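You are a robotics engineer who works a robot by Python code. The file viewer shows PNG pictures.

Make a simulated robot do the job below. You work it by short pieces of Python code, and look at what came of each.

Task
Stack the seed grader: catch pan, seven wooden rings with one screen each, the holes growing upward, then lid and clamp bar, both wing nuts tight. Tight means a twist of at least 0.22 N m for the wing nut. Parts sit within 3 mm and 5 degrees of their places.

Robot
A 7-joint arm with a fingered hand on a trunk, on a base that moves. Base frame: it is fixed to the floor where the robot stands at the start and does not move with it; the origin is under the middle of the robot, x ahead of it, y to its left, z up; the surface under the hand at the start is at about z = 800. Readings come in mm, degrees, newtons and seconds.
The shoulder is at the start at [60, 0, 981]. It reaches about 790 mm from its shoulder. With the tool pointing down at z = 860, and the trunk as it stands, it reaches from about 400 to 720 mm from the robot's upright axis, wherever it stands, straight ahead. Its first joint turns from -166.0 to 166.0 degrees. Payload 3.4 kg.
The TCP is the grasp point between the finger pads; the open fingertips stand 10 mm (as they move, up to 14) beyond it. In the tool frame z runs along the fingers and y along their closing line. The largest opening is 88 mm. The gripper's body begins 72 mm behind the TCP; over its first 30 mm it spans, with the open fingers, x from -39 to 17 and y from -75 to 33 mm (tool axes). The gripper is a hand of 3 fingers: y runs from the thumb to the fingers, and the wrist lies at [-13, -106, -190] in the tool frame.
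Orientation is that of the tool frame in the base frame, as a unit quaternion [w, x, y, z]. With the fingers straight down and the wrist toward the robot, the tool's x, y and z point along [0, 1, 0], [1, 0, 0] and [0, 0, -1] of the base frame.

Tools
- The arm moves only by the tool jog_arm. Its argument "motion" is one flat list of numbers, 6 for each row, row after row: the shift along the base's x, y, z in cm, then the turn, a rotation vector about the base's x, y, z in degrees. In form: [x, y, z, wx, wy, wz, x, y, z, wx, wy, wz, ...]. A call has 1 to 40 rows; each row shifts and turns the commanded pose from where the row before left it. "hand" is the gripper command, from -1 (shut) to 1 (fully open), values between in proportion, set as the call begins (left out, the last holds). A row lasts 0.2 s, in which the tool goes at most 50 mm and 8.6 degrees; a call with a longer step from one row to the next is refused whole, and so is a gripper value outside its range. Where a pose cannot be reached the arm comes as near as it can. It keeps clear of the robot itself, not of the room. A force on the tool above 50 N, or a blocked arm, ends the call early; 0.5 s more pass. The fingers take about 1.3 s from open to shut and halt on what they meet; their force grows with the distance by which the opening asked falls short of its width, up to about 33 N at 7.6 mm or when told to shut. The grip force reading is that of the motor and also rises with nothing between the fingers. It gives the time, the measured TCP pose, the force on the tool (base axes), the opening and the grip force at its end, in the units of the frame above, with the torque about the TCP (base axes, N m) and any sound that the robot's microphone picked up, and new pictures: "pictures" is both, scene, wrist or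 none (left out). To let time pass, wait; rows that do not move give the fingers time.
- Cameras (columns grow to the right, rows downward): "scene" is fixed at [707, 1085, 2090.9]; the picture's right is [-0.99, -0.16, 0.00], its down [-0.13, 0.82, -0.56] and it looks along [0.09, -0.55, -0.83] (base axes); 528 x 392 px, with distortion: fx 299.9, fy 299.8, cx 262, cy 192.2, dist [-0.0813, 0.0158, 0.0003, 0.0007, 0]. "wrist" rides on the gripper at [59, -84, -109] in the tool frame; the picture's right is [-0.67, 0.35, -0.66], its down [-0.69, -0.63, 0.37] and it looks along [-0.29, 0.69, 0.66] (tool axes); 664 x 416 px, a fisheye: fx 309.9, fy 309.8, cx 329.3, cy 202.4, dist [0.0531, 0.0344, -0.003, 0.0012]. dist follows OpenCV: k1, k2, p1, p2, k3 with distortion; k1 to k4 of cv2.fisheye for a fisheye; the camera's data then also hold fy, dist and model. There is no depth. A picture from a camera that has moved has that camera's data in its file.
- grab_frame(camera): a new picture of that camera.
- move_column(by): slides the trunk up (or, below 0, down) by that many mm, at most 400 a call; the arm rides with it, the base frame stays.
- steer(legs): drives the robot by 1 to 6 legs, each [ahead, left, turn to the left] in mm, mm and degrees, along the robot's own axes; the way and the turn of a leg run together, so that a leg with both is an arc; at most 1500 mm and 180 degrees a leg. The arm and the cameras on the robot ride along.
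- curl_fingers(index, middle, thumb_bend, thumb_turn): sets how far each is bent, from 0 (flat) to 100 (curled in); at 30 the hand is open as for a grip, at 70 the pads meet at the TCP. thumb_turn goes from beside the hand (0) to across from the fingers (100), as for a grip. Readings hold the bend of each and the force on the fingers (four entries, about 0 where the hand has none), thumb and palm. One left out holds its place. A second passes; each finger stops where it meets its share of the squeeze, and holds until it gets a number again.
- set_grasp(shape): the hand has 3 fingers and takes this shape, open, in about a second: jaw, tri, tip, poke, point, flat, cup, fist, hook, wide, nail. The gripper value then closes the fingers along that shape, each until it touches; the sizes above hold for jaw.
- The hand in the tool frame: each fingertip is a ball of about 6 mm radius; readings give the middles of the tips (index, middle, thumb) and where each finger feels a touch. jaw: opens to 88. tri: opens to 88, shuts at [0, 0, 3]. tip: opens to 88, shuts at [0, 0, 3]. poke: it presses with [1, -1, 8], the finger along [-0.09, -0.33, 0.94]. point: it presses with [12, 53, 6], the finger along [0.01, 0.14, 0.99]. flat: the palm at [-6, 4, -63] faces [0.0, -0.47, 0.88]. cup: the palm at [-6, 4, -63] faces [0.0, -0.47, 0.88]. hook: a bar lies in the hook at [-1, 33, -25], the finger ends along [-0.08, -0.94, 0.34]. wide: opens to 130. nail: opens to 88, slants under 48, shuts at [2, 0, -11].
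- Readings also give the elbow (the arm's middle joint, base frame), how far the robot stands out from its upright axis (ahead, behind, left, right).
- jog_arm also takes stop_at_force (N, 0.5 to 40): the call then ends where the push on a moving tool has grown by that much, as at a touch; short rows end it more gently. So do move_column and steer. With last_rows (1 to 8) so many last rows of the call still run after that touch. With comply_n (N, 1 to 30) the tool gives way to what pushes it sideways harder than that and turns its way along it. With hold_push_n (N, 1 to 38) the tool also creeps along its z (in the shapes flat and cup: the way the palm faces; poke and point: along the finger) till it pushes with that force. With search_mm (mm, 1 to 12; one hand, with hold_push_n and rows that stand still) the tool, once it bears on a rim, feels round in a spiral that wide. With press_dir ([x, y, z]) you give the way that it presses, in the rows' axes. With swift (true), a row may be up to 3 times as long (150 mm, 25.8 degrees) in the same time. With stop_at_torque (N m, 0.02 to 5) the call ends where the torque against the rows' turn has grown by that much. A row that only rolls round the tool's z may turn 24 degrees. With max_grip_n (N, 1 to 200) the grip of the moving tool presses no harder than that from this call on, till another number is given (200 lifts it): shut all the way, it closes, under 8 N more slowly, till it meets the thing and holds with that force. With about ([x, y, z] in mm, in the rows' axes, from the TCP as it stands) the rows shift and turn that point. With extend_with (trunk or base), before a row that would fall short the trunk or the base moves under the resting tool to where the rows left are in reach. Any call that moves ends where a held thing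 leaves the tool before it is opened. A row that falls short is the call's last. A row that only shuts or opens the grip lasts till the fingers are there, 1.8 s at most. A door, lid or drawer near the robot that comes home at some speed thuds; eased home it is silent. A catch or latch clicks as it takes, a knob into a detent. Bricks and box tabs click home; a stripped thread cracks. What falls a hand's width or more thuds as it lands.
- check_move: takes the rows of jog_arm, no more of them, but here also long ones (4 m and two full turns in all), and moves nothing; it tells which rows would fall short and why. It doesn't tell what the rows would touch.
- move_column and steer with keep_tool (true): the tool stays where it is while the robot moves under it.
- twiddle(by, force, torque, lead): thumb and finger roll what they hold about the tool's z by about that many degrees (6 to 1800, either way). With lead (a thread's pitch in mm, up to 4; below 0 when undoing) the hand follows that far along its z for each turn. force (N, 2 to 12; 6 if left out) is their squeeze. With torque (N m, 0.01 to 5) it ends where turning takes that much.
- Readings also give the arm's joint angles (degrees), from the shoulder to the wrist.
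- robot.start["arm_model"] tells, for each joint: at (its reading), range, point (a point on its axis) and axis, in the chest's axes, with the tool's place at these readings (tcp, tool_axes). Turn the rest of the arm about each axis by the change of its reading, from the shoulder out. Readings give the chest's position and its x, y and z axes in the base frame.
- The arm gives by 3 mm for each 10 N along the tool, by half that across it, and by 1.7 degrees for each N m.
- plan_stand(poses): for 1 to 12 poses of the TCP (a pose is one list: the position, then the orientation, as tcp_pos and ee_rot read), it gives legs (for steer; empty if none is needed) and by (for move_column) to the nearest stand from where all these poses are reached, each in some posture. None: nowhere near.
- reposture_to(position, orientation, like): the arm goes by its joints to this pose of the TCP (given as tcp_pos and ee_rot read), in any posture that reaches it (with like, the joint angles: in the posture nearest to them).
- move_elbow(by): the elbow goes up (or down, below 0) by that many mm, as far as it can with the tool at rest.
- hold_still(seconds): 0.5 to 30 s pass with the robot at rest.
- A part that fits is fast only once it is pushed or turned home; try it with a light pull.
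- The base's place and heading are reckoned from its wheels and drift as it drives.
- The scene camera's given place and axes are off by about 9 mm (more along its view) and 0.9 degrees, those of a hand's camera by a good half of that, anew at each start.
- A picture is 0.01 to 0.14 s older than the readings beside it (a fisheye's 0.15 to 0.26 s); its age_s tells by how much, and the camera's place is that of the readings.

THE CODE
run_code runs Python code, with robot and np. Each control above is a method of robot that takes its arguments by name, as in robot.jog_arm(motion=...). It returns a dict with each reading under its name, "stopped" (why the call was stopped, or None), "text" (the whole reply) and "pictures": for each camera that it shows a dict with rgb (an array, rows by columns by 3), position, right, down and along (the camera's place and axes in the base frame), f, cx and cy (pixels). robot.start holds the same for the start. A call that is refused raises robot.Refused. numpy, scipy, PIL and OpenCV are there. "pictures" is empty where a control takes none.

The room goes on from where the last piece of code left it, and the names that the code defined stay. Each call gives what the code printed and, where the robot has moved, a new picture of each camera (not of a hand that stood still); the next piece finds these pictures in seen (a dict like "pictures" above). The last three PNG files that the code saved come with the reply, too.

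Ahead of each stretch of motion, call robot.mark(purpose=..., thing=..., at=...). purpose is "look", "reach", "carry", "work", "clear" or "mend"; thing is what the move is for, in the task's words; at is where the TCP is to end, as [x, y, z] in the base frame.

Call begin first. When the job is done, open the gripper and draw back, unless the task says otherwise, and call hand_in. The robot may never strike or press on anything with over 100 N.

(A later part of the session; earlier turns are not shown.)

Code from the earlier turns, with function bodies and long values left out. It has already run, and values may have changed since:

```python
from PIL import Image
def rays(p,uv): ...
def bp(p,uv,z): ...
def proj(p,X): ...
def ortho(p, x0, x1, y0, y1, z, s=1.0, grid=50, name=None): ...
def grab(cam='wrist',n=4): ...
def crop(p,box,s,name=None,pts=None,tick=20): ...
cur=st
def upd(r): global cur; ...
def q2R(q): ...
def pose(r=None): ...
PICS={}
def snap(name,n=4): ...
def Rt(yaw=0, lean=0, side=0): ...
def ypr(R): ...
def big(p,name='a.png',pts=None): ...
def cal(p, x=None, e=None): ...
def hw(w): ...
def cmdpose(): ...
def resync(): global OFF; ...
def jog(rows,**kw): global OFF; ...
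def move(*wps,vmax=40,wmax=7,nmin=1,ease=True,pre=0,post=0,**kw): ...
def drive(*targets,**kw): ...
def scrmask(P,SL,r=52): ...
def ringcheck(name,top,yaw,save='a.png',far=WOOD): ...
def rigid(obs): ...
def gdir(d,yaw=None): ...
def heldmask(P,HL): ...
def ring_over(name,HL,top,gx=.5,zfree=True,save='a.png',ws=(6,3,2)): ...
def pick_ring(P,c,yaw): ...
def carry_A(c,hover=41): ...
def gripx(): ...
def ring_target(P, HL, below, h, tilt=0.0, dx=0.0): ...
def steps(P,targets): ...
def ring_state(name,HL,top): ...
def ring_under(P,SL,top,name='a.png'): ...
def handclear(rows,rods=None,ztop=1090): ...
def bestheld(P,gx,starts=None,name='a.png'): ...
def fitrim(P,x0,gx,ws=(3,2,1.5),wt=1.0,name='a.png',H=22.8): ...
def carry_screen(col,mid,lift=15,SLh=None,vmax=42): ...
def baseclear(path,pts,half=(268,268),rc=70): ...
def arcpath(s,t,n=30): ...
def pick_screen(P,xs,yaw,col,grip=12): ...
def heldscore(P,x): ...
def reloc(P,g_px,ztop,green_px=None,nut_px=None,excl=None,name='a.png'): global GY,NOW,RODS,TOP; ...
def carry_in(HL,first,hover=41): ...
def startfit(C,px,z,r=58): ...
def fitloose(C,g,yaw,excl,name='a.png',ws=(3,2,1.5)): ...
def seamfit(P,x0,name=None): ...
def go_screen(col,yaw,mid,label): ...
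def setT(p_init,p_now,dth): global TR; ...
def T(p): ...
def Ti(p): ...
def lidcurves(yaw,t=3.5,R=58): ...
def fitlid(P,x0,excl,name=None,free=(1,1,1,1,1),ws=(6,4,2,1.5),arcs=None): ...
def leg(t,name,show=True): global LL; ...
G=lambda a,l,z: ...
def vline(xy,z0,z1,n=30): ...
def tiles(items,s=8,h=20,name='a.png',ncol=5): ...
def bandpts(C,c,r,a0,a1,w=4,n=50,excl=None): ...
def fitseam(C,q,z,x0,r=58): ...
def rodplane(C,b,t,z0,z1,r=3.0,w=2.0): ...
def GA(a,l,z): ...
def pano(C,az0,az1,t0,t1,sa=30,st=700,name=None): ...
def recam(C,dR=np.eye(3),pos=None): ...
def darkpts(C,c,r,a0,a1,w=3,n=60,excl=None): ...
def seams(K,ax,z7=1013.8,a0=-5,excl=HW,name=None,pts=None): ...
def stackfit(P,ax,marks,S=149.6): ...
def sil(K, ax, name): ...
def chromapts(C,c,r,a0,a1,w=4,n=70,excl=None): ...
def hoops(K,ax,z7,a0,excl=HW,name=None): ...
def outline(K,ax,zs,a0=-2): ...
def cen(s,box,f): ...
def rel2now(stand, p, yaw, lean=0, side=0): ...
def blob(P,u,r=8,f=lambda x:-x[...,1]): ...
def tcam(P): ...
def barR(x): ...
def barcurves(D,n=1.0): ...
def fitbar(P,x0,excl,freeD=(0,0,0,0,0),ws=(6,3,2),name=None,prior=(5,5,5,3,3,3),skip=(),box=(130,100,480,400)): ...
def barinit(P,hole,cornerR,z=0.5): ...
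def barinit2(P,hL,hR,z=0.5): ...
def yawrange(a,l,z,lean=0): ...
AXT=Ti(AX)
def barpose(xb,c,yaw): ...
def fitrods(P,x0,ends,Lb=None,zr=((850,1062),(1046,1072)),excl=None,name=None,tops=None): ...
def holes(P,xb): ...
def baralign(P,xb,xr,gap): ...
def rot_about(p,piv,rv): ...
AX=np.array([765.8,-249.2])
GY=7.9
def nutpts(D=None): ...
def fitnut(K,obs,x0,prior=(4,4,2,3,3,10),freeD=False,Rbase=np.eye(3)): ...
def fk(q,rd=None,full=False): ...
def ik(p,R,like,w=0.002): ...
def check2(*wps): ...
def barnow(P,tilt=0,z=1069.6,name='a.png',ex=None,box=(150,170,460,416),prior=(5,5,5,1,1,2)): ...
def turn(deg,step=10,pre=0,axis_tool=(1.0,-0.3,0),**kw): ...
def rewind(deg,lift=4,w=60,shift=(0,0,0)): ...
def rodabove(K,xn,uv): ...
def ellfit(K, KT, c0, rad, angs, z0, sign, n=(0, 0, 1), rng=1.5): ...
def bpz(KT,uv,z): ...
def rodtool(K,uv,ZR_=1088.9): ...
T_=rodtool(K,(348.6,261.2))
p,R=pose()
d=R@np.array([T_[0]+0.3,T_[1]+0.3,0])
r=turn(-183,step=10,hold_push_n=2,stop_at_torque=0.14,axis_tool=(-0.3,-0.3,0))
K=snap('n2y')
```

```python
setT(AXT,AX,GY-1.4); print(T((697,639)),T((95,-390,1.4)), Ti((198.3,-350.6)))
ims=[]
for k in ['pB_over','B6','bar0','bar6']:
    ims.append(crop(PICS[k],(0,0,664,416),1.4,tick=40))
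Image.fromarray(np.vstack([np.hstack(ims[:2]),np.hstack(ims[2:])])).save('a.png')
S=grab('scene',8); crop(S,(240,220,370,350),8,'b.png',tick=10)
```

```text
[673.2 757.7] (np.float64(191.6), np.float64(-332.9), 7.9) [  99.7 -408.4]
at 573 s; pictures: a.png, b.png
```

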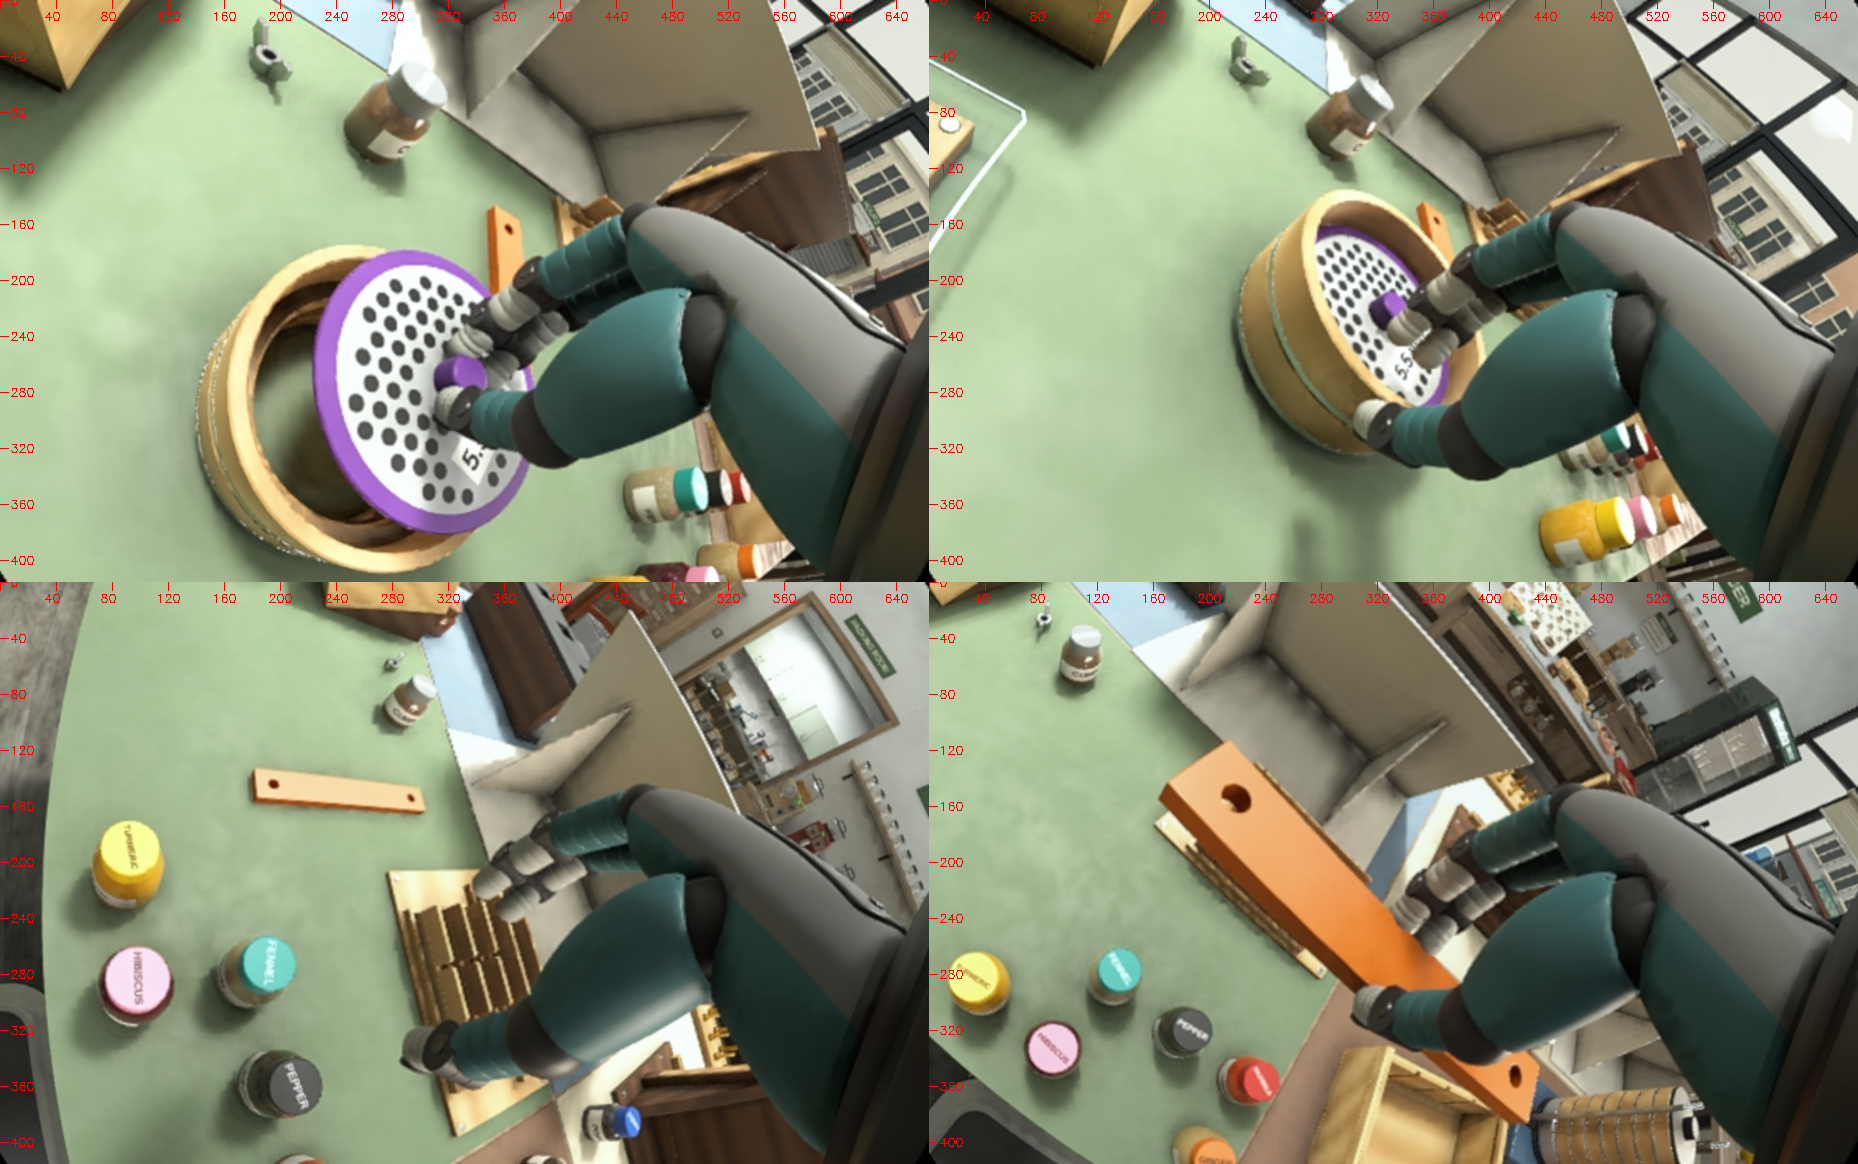

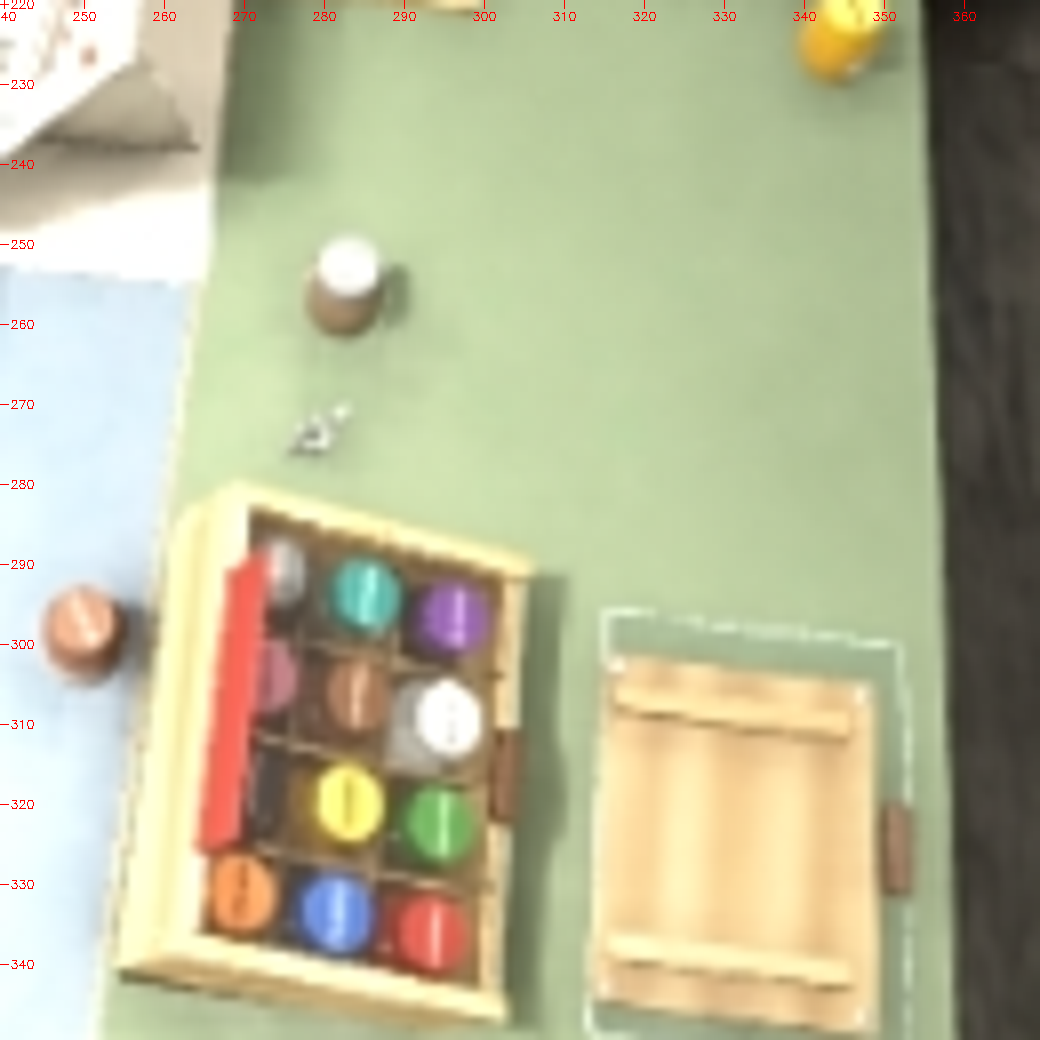

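```python
P=cal(PICS['pB_over'])
crop(PICS['pB_over'],(0,0,340,130),5,'a.png',tick=20)
ortho(P,560,800,480,800,812,3,name='b.png')
P2=cal(PICS['bar0']); ortho(P2,480,800,560,960,812,2.5,name='c.png')
```

```text
at 573 s; pictures: a.png, b.png, c.png
```

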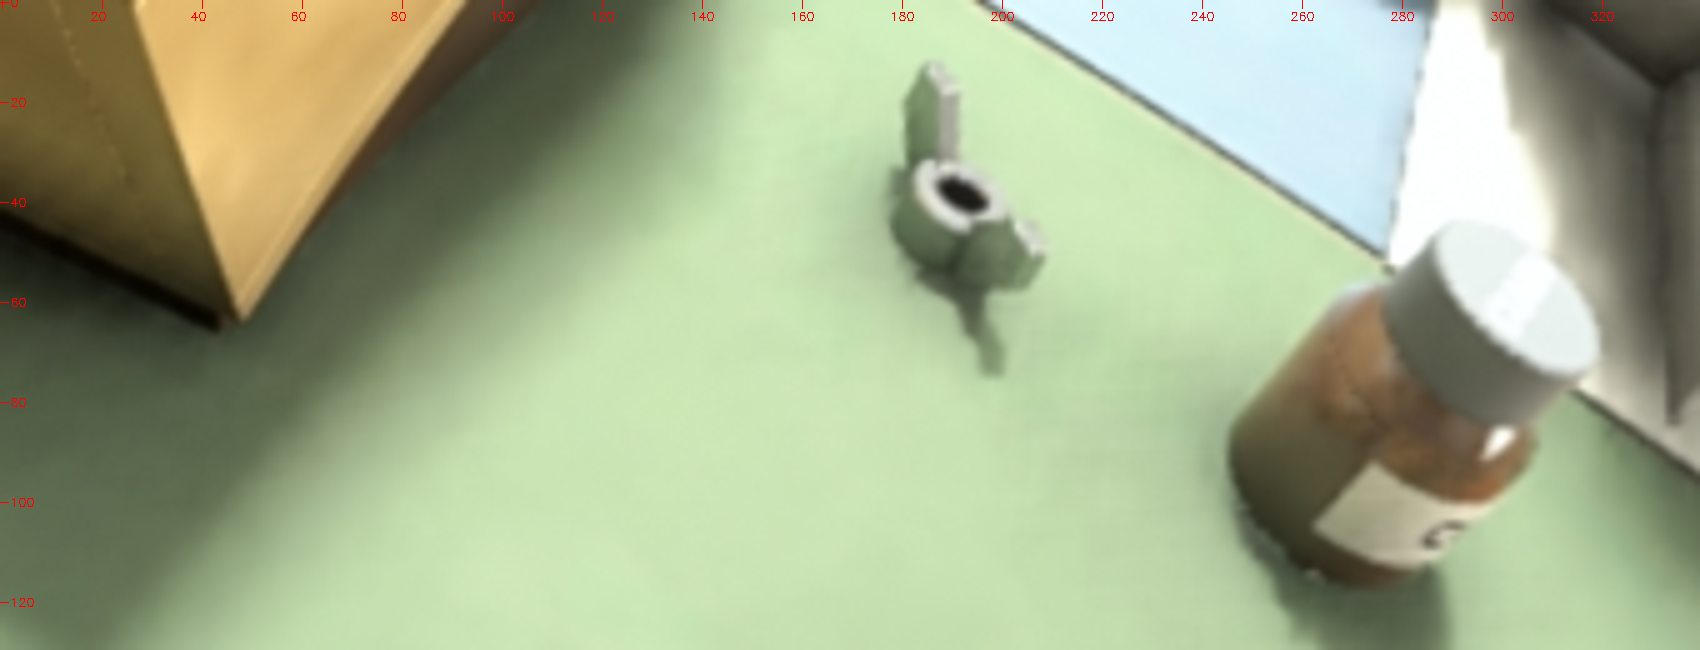

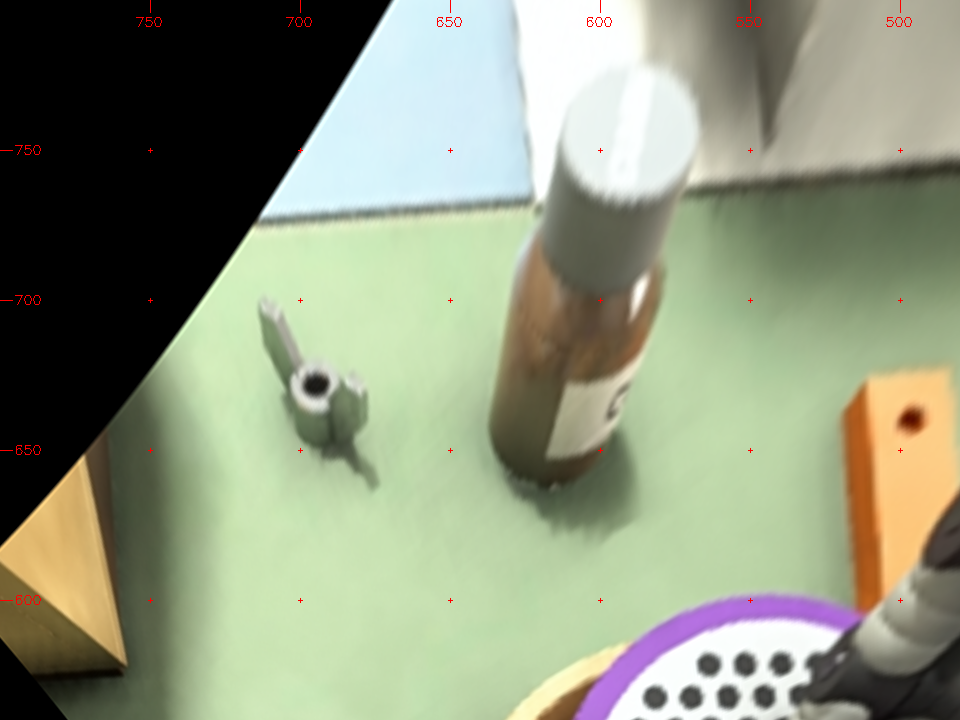

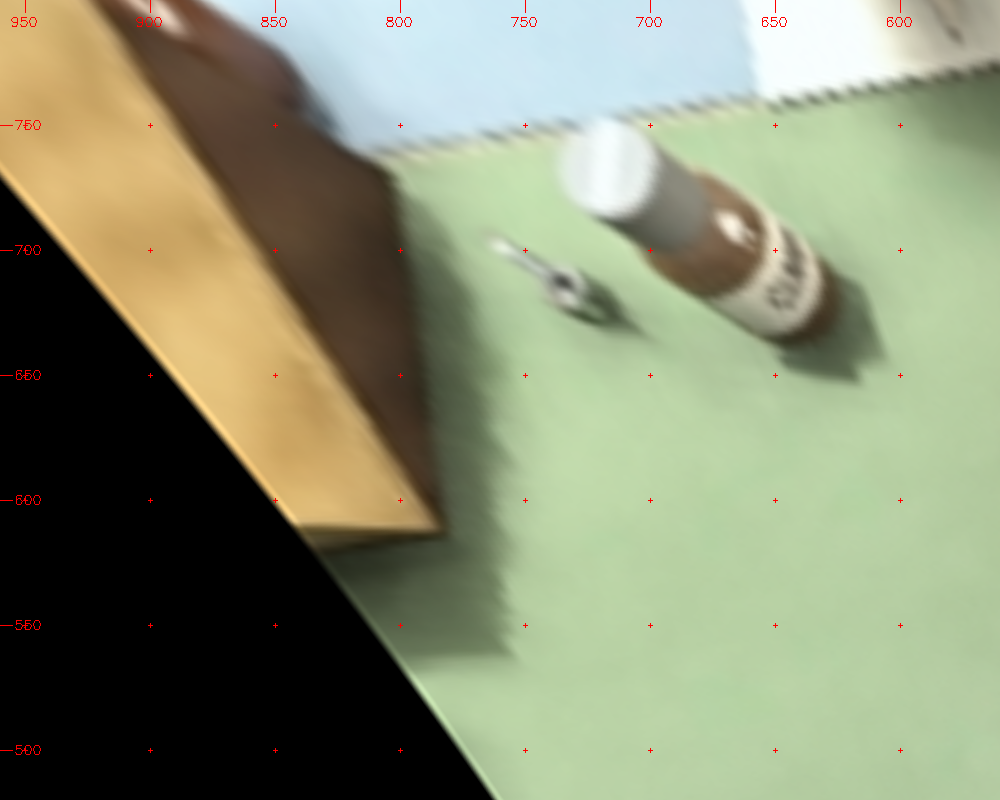

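```python
a=bp(P,(186.5,12.5),820.4); b=bp(P,(207.5,50),820.4); print(a,b,np.linalg.norm(a-b),np.degrees(np.arctan2(*(a-b)[[1,0]])),bp(P,(192,38),811.7))
e1=bp(P,(195,0),800); e2=bp(P,(335,92),800); print(e1,e2,np.degrees(np.arctan2(*(e1-e2)[[1,0]]))-90)
# which stored wrist pictures see the box?
cands=[]
for k,Q in PICS.items():
    if 'rd' not in Q or Q.get('model')!='fisheye': continue
    bx,by,bh=Q['rd']['robot x, y, heading']
    if by>150:
        uv=proj(Q,np.array([660,790,880.]))
        if 20<uv[0]<640 and 10<uv[1]<400: cands.append((k,Q['rd']['time_s'],uv.round(0).tolist(),np.round(Q['position']).tolist(),(bx,by,bh)))
for c in cands: print(c)
```

```text
[686.4 710.6 820.4] [658.4 678.7 820.4] 42.46744443742101 48.670554614360235 [672.7 694.9 811.7]
[745.2 717.9 800. ] [760.3 531.4 800. ] 4.626026354369031
('p1', 3.7, [158.0, 240.0], [481.0, 774.0, 1374.0], (115.7, 602.9, 0.8))
('p9', 26.1, [127.0, 115.0], [402.0, 658.0, 1109.0], (115.7, 602.8, 0.8))
('p29', 95.2, [408.0, 278.0], [383.0, 1070.0, 1132.0], (50.7, 1010.8, -0.3))
('p32', 108.9, [580.0, 400.0], [1174.0, 1004.0, 955.0], (1117.3, 1376.0, -88.8))
('p33', 113.9, [474.0, 381.0], [1178.0, 1041.0, 1129.0], (1117.3, 1376.0, -88.8))
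('p34', 118.3, [600.0, 398.0], [1183.0, 1006.0, 916.0], (1117.3, 1376.0, -88.8))
('p36', 123.9, [476.0, 380.0], [1177.0, 1035.0, 1133.0], (1117.3, 1376.0, -88.8))
('p37', 134.5, [210.0, 43.0], [350.0, 622.0, 1132.0], (14.0, 549.2, 3.8))
('p41', 147.7, [198.0, 61.0], [308.0, 624.0, 1089.0], (14.0, 549.4, 3.8))
('t1', 265.4, [405.0, 263.0], [272.0, 1048.0, 1128.0], (-40.5, 954.9, 6.1))
('t2', 268.6, [271.0, 135.0], [489.0, 1078.0, 1128.0], (278.1, 1321.2, -58.9))
('s_purple', 272.6, [536.0, 291.0], [835.0, 1033.0, 943.0], (277.9, 1321.2, -58.9))
('k_purple', 273.6, [556.0, 285.0], [835.0, 1033.0, 925.0], (277.9, 1321.2, -58.9))
('g_purple', 278.6, [559.0, 286.0], [838.0, 1035.0, 922.0], (277.9, 1321.2, -58.9))
('k_purple2', 277.3, [559.0, 286.0], [838.0, 1035.0, 922.0], (277.9, 1321.2, -58.9))
('c_purple', 282.8, [299.0, 124.0], [508.0, 1079.0, 1128.0], (277.9, 1321.3, -58.9))
('t3', 286.2, [403.0, 221.0], [282.0, 987.0, 1128.0], (-38.6, 879.9, 6.1))
('c6', 301.2, [319.0, 233.0], [258.0, 911.0, 1133.0], (-38.6, 880.1, 6.1))
('t5', 323.2, [198.0, 65.0], [329.0, 600.0, 1129.0], (15.9, 470.7, 5.1))
('u1', 369.5, [403.0, 269.0], [257.0, 1084.0, 1162.0], (-56.3, 999.0, 4.5))
('u2', 378.9, [494.0, 375.0], [1377.0, 1211.0, 1164.0], (1287.8, 1521.1, -84.9))
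('v2', 411.1, [495.0, 365.0], [1388.0, 1186.0, 1190.0], (1307.4, 1515.0, -86.8))
('v3', 416.1, [173.0, 29.0], [415.0, 1125.0, 1189.0], (329.7, 1451.7, -85.8))
('v4', 420.5, [421.0, 310.0], [290.0, 1136.0, 1190.0], (-33.5, 1025.8, 9.1))
('bar1', 455.7, [483.0, 117.0], [570.0, 432.0, 942.0], (119.7, 193.1, 8.1))
('bar2', 457.3, [501.0, 111.0], [568.0, 434.0, 920.0], (119.7, 193.1, 8.1))
('bar3', 459.2, [500.0, 109.0], [569.0, 434.0, 920.0], (119.7, 193.1, 8.1))
('bar4', 460.6, [474.0, 123.0], [570.0, 434.0, 953.0], (119.7, 193.1, 8.1))
('bar5', 461.7, [474.0, 123.0], [570.0, 434.0, 953.0], (119.7, 193.1, 8.1))
at 573 s; pictures: none, as the robot has not moved
```

```python
big(PICS['p9'],'a.png'); big(PICS['t5'],'b.png'); big(PICS['bar1'],'c.png')
```

```text
at 573 s; pictures: a.png, b.png, c.png
```

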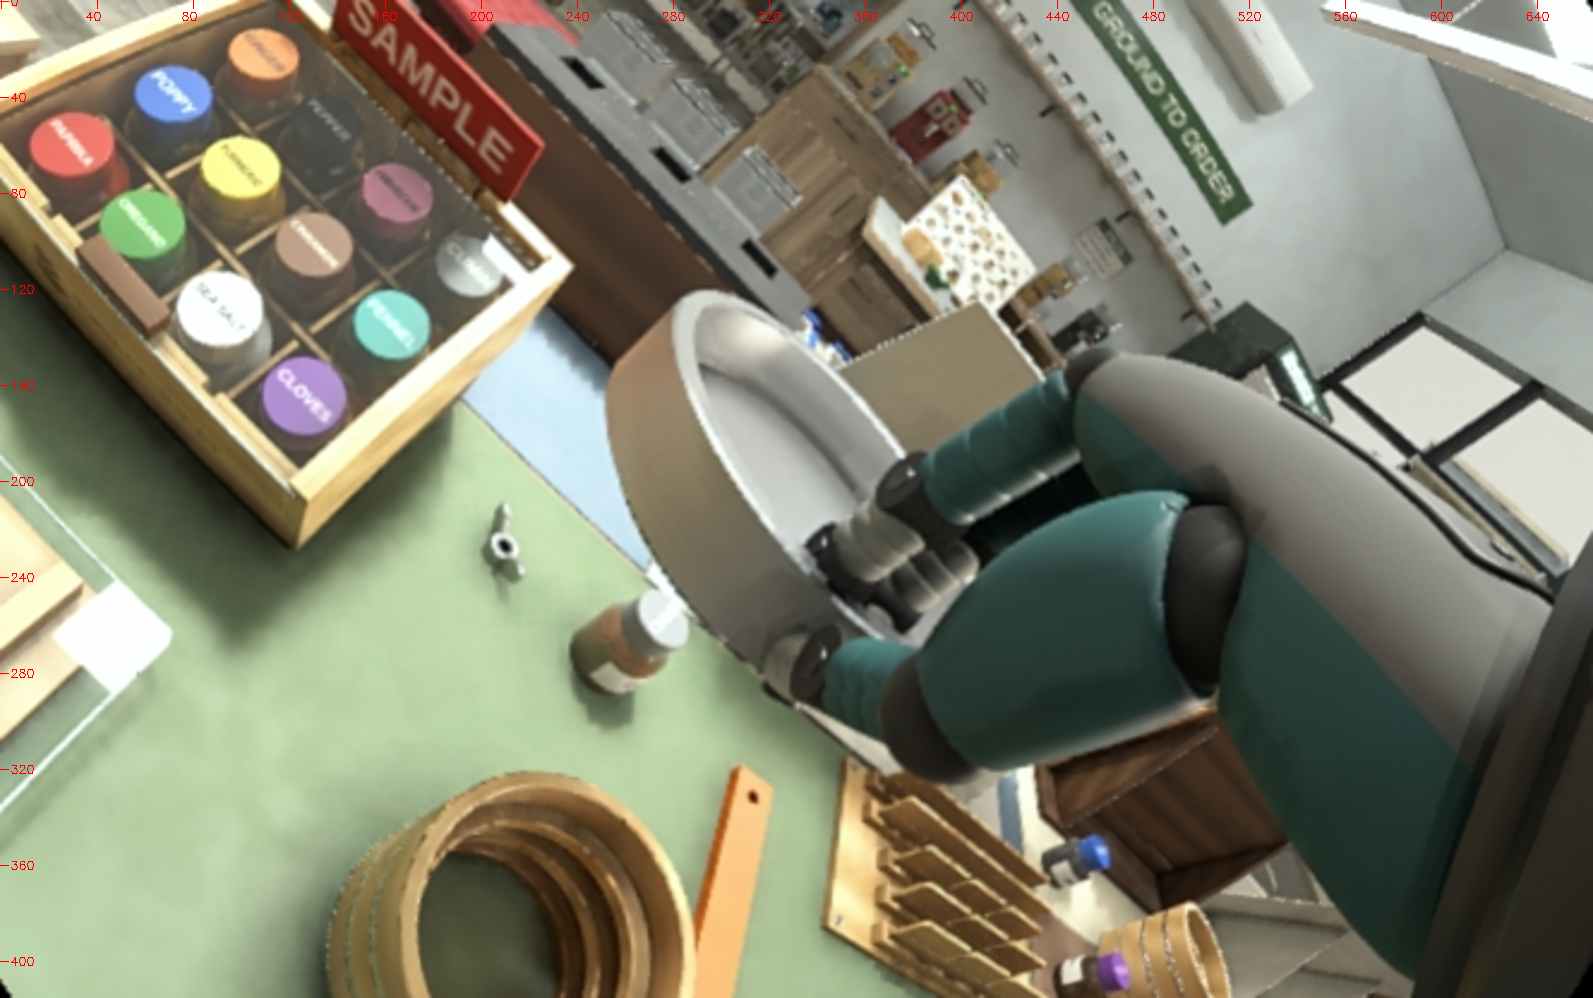

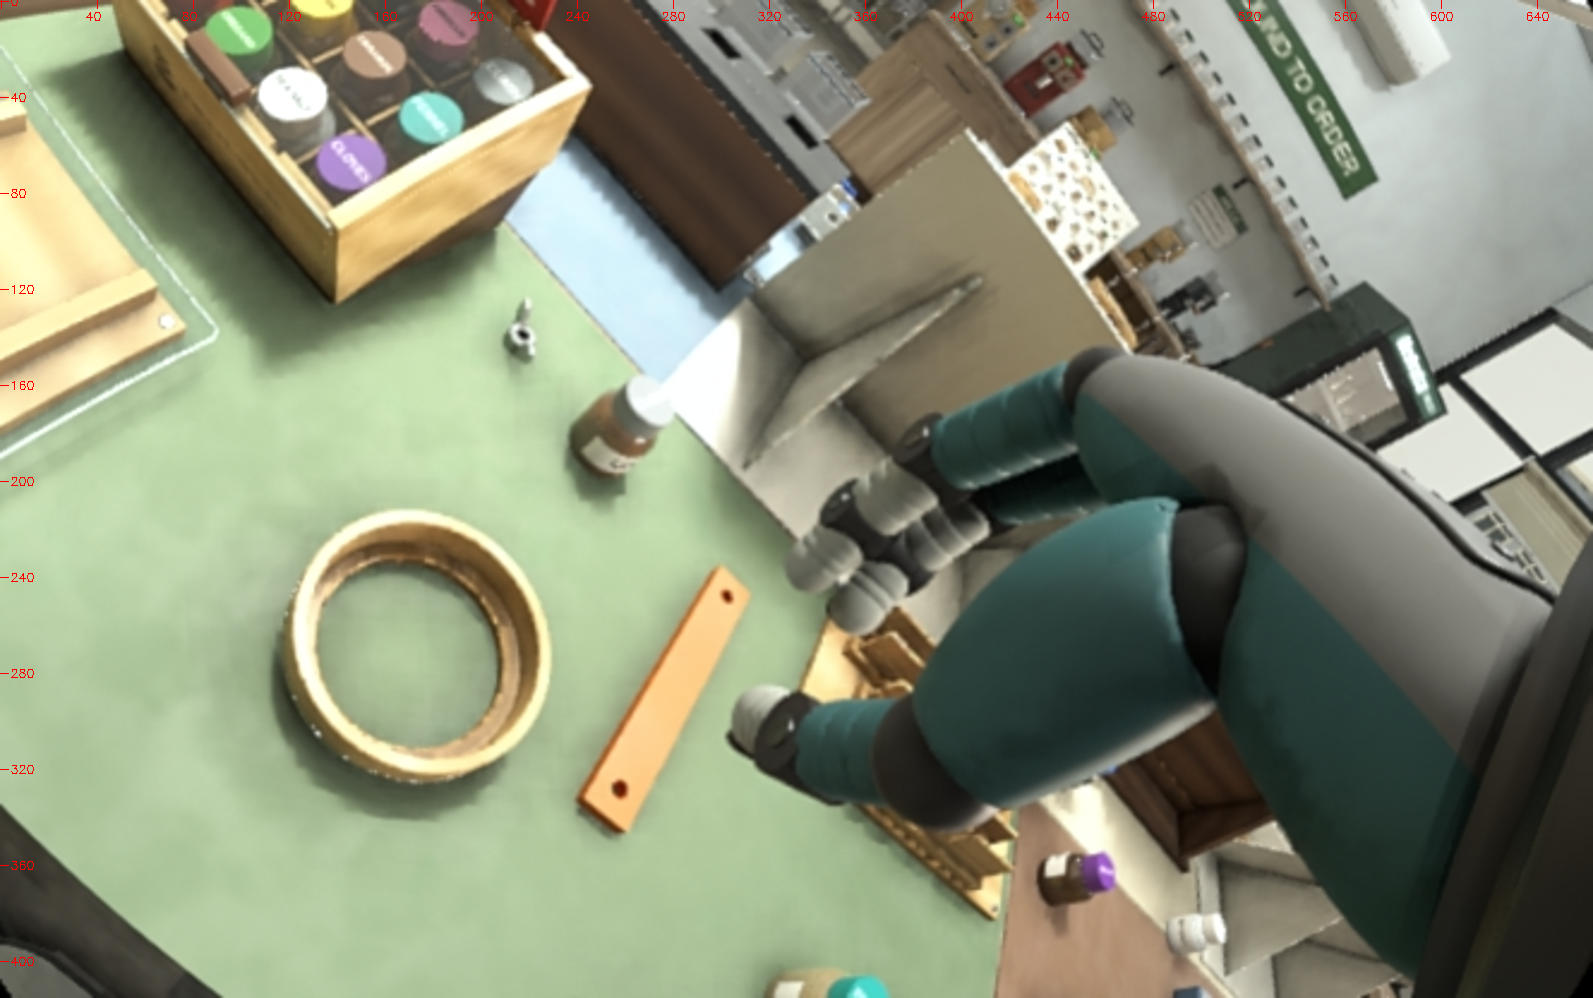

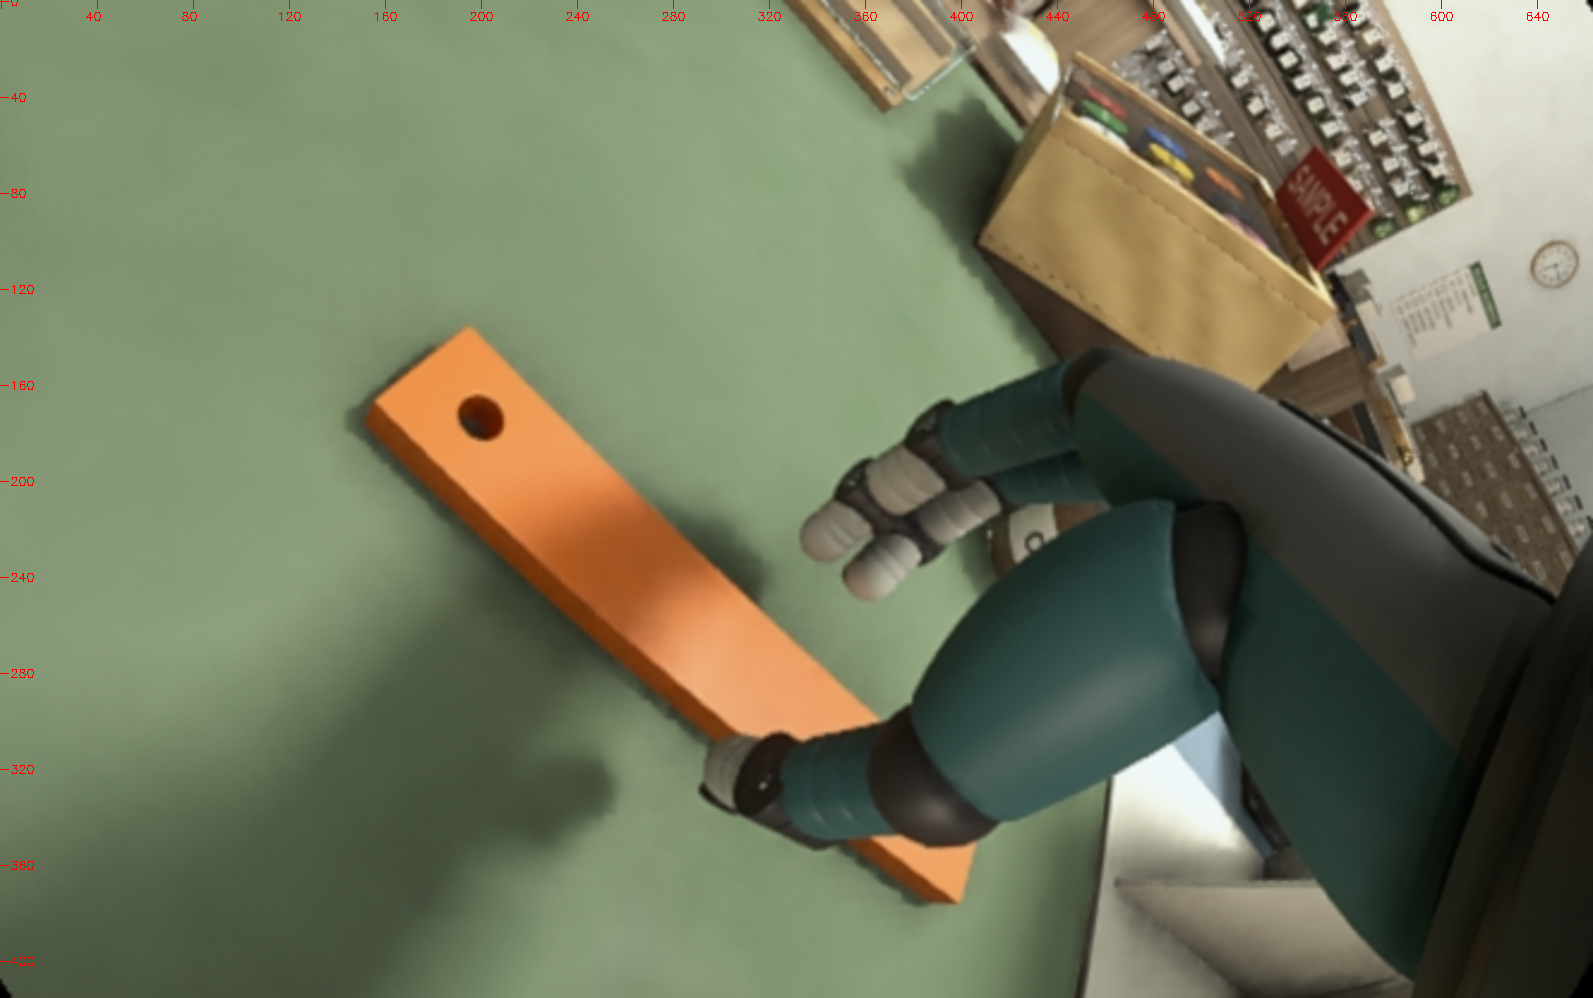

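```python
Q=cal(PICS['t5']); 
c1=bp(Q,(139.5,126),803); c2=bp(Q,(207,96),800); nt=bp(Q,(217,139),811.7); jar=bp(Q,(269,167),875); print(c1,c2,nt,jar)
def onplane(Q,uv,p0,dirv):
    d=rays(Q,uv)[0]; o=np.array(Q['position']); n=np.array([-dirv[1],dirv[0],0]); return o+d*((p0-o)@n)/(d@n)
dv=(c2-c1); dv[2]=0; dv/=np.linalg.norm(dv); print('side heading',np.degrees(np.arctan2(dv[1],dv[0])))
nv=np.array([-dv[1],dv[0],0])
print('nut rel corner',(nt-c1)@dv,(nt-c1)@nv,'jar',(jar-c1)@dv,(jar-c1)@nv)
for uv in [(139.5,96),(246,37)]:
    X=onplane(Q,uv,c1,dv); print((X-c1)@dv,X[2])
Q1=cal(PICS['bar1']); b1=bp(Q1,(408,101),803); print(b1)
for hd in (7,9,11):
    d1=np.array([np.cos(np.radians(hd)),np.sin(np.radians(hd)),0])
    for uv in [(443,46),(557,128)]:
        X=onplane(Q1,uv,b1,d1); print(hd,((X-b1)@d1).round(),X[2].round())
P2=cal(PICS['bar0']); print(bp(P2,(279.5,58),811.7))
```

```text
[574.5 768.6 803. ] [720.6 779.6 800. ] [663.6 701.9 811.7] [638.1 619.7 875. ]
side heading 4.336870422807068
nut rel corner 83.81536142458376 -73.2444761569951 jar 52.10255154029575 -153.2020554214883
-29.729171876072186 873.4902993888492
124.45377902026816 934.2556296626328
[594.6 805.2 803. ]
7 -31.0 877.0
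7 121.0 940.0
9 -31.0 877.0
9 124.0 940.0
11 -31.0 877.0
11 127.0 940.0
[681.7 730.2 811.7]
at 573 s; pictures: none, as the robot has not moved
```

```python
bx,by,bh=cur['robot x, y, heading']
tp=np.array([bx,by,0])+gdir([470,160,1060],bh)
robot.mark(purpose="clear",thing="wing nut",at=[float(v) for v in tp])
p,R=cmdpose()
jog([[0]*6,[0]*6],hand=hw(40))
r=move((p+[0,0,32],Rt(-76)),(p+[-45,20,34],Rt(-45)),(tp,Rt(bh+2)),vmax=35,wmax=8)
print(r['joint angles'])
K=snap('n1_0'); big(K,'a.png')
```

```text
t=575.8 p=[ 759.4 -174.2 1079.4] ypl=[-80.2   0.    0.3] F=[-0.3, 0.1, 0.7] T=[0.01, 0.02, -0.01] w=40.5 g=0.1 stop=None
   meas-cmd [0.1 0.  0.3] rot [ 0.   0.  -0.1] ff [0.0, 0.0, 0.1, 0.0, 0.0, 0.0] touch None
t=578.9 p=[ 637.2 -125.8 1057.1] ypl=[10.  -0.  -0.5] F=[-1.5, 0.1, -0.4] T=[-0.04, 0.04, 0.01] w=40.5 g=0.1 stop=None
   meas-cmd [-3.  -1.4 -2.8] rot [-0.5 -0.  -0.3] ff [0.0, 0.0, 0.0, 0.0, 0.0, 0.0] touch None
[-59.5, 2.3, -34.4, 116.0, -26.8, 30.5, 43.0]
at 579 s; pictures: scene, wrist, a.png
```

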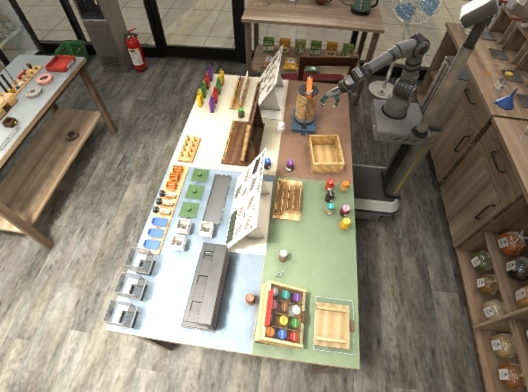

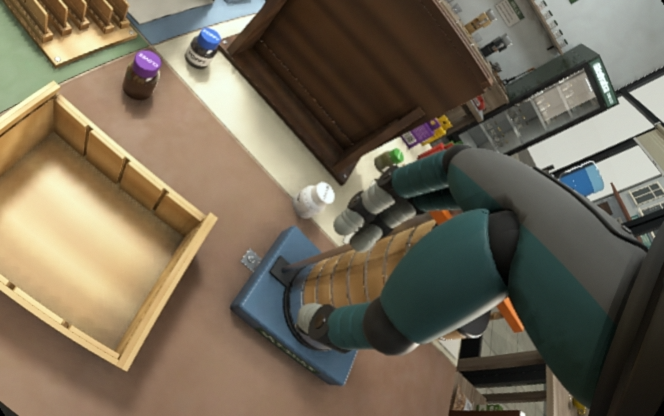

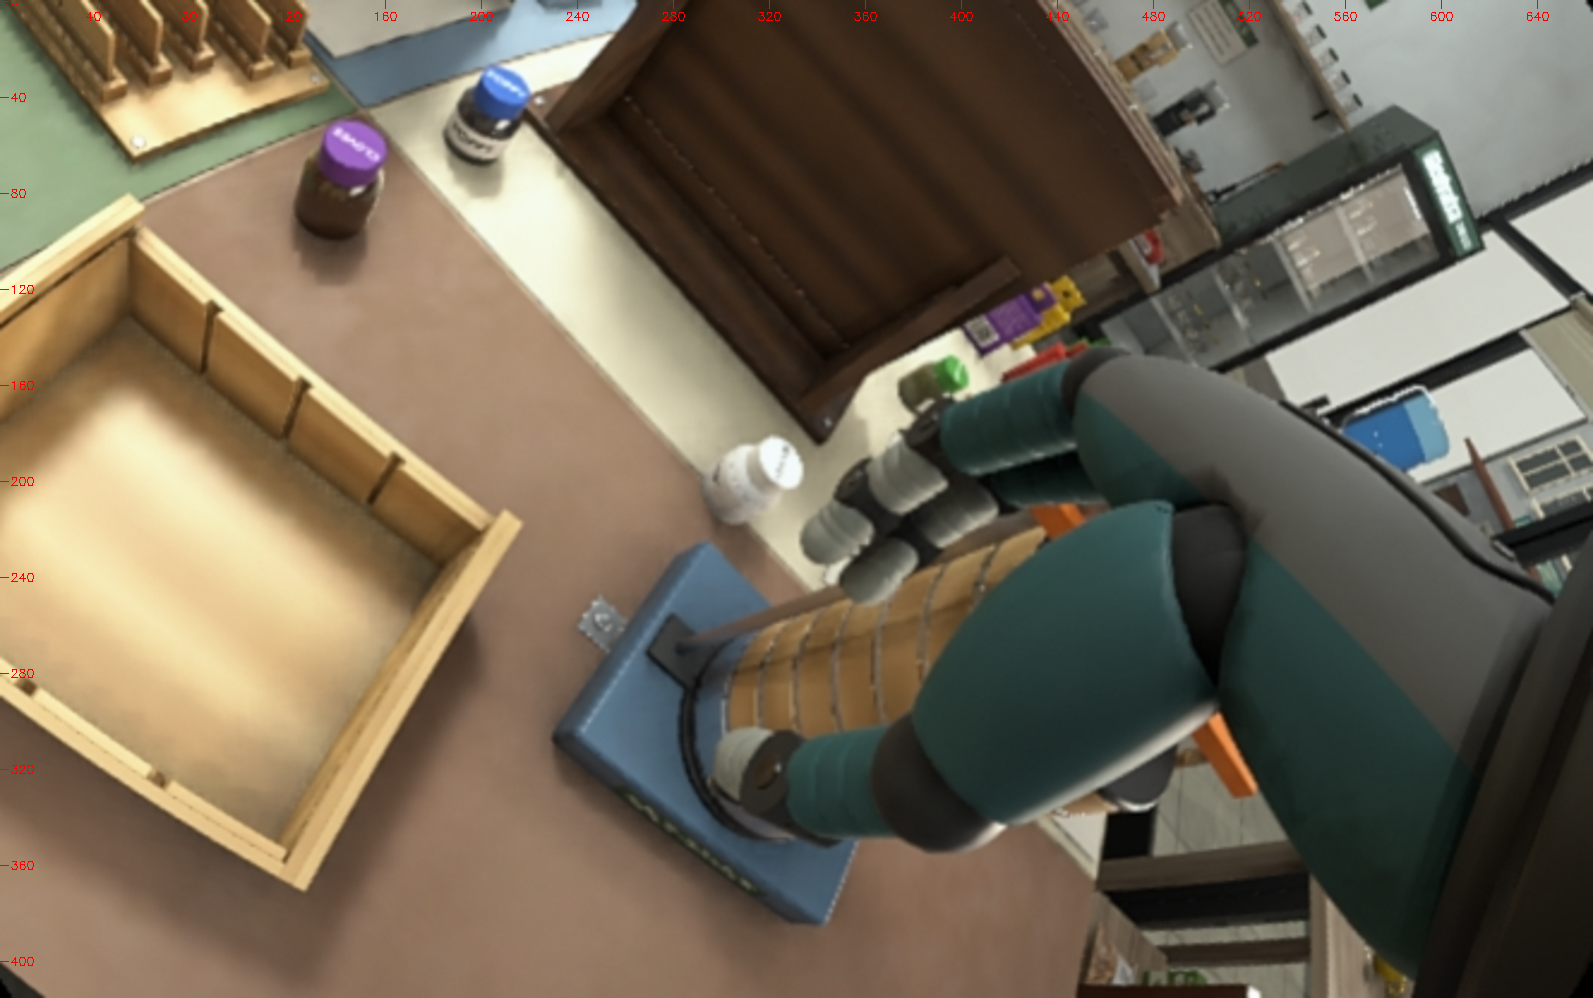

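```python
bx,by,bh=cur['robot x, y, heading']
Rp=Rt(bh+2,0,-6); print('tool z',Rp[:,2],'cam',Rp@np.array([63.7,-80,-103]))
Rp2=Rt(bh+2,0,6); print('tool z',Rp2[:,2],'cam',Rp2@np.array([63.7,-80,-103]))
t=np.array([bx,by,0])+gdir([602,204,811],bh)
check2((t+[0,0,60],Rp2),(t,Rp2)); print(ik(t,Rp2,np.array(cur['joint angles'])))
robot.mark(purpose="reach",thing="wing nut",at=[float(v) for v in (*T((697,639)),811)])
r=drive(T((100,420,1.4)))
upd(robot.hold_still(seconds=0.5)); resync()
K=snap('n1_1'); big(K,'a.png')
```

```text
tool z [ 0.  -0.1 -1. ] cam [-92.   58.6  95.8]
tool z [-0.   0.1 -1. ] cam [-88.1  37.4 109.1]
every row is in reach
[-27.5  58.4  -9.1  81.3 -19.9   4.5  44.6]
[[23.5, 828.1, -0.4]]
t=583.6 p=[ 538.4  706.2 1058.1] ypl=[10.3 -0.1 -0.6] F=[-1.0, -0.3, 0.2] T=[-0.02, 0.01, -0.02] w=40.5 g=0.0 stop=None
   base [101.6, 477.6, 8.5] [521.0, 269.0, 262.0, 266.0] [-59.4, 2.1, -34.4, 116.0, -26.7, 30.7, 42.9]
at 584 s; pictures: scene, wrist, a.png
```

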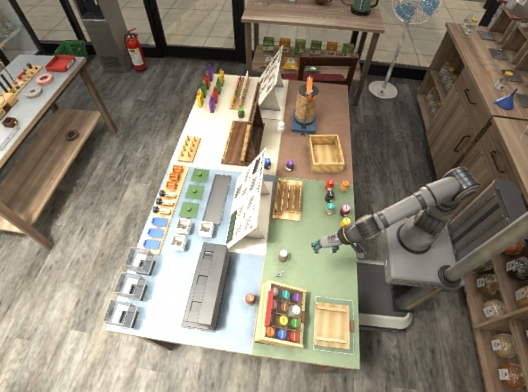

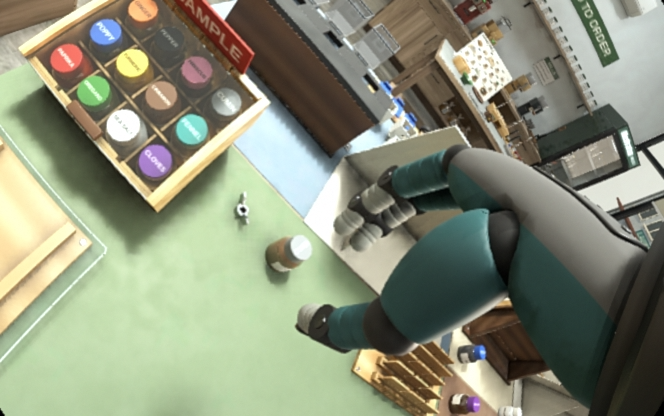

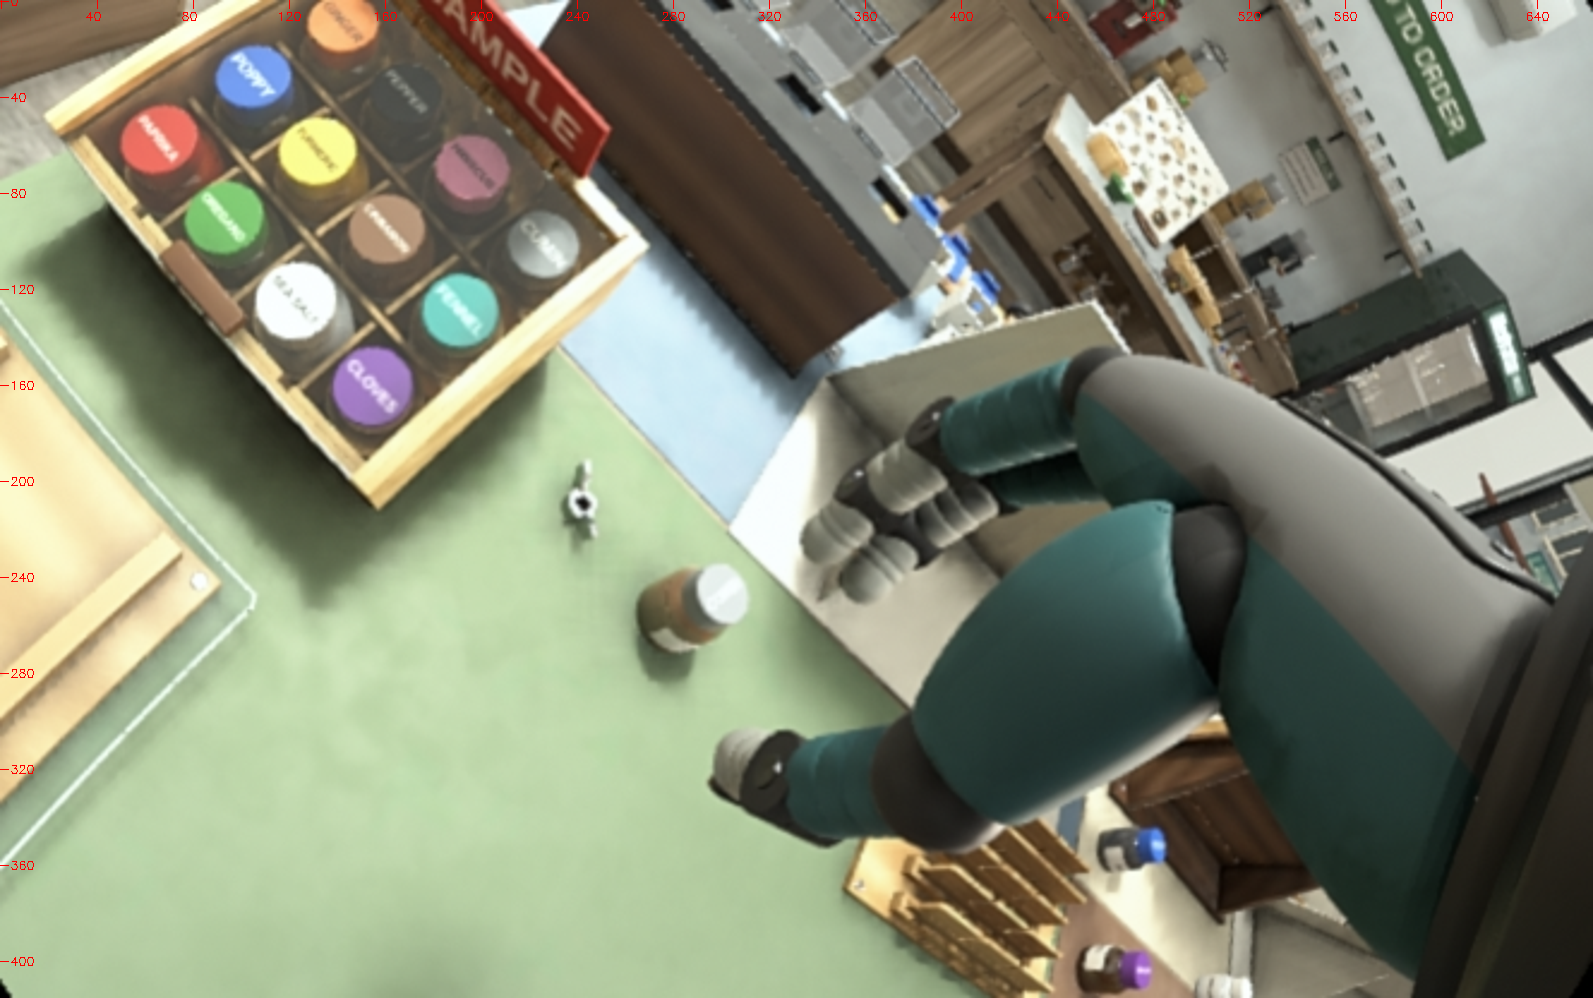

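```python
Q=cal(K); crop(K,(215,175,325,285),9,'a.png',tick=10)
nt=bp(Q,(242.0,209.0),811.7); print('nut',nt)
c1=bp(Q,(157,211),803); c2=bp(Q,(227,156),800); print(c1,c2)
e1=bp(Q,(233,145),800); e2=bp(Q,(378,294),800); print('table heading',np.degrees(np.arctan2(*(e1-e2)[[1,0]]))-90)
a=bp(Q,(244.3,192),820.4); b=bp(Q,(247,222.5),820.4); print(a,b,np.degrees(np.arctan2(*(a-b)[[1,0]])))
print('jar top',bp(Q,(300.5,248),870),bp(Q,(300.5,248),860),'jar bottom',bp(Q,(279,256),800))
```

```text
nut [685.4 749.1 811.7]
[591.9 809.9 803. ] [727.9 823.  800. ]
table heading 9.05254902714583
[699.1 765.3 820.4] [672.7 731.5 820.4] 51.96054353938121
jar top [677.7 669.5 870. ] [685.6 666.6 860. ] jar bottom [693.4 664.6 800. ]
at 584 s; pictures: a.png
```

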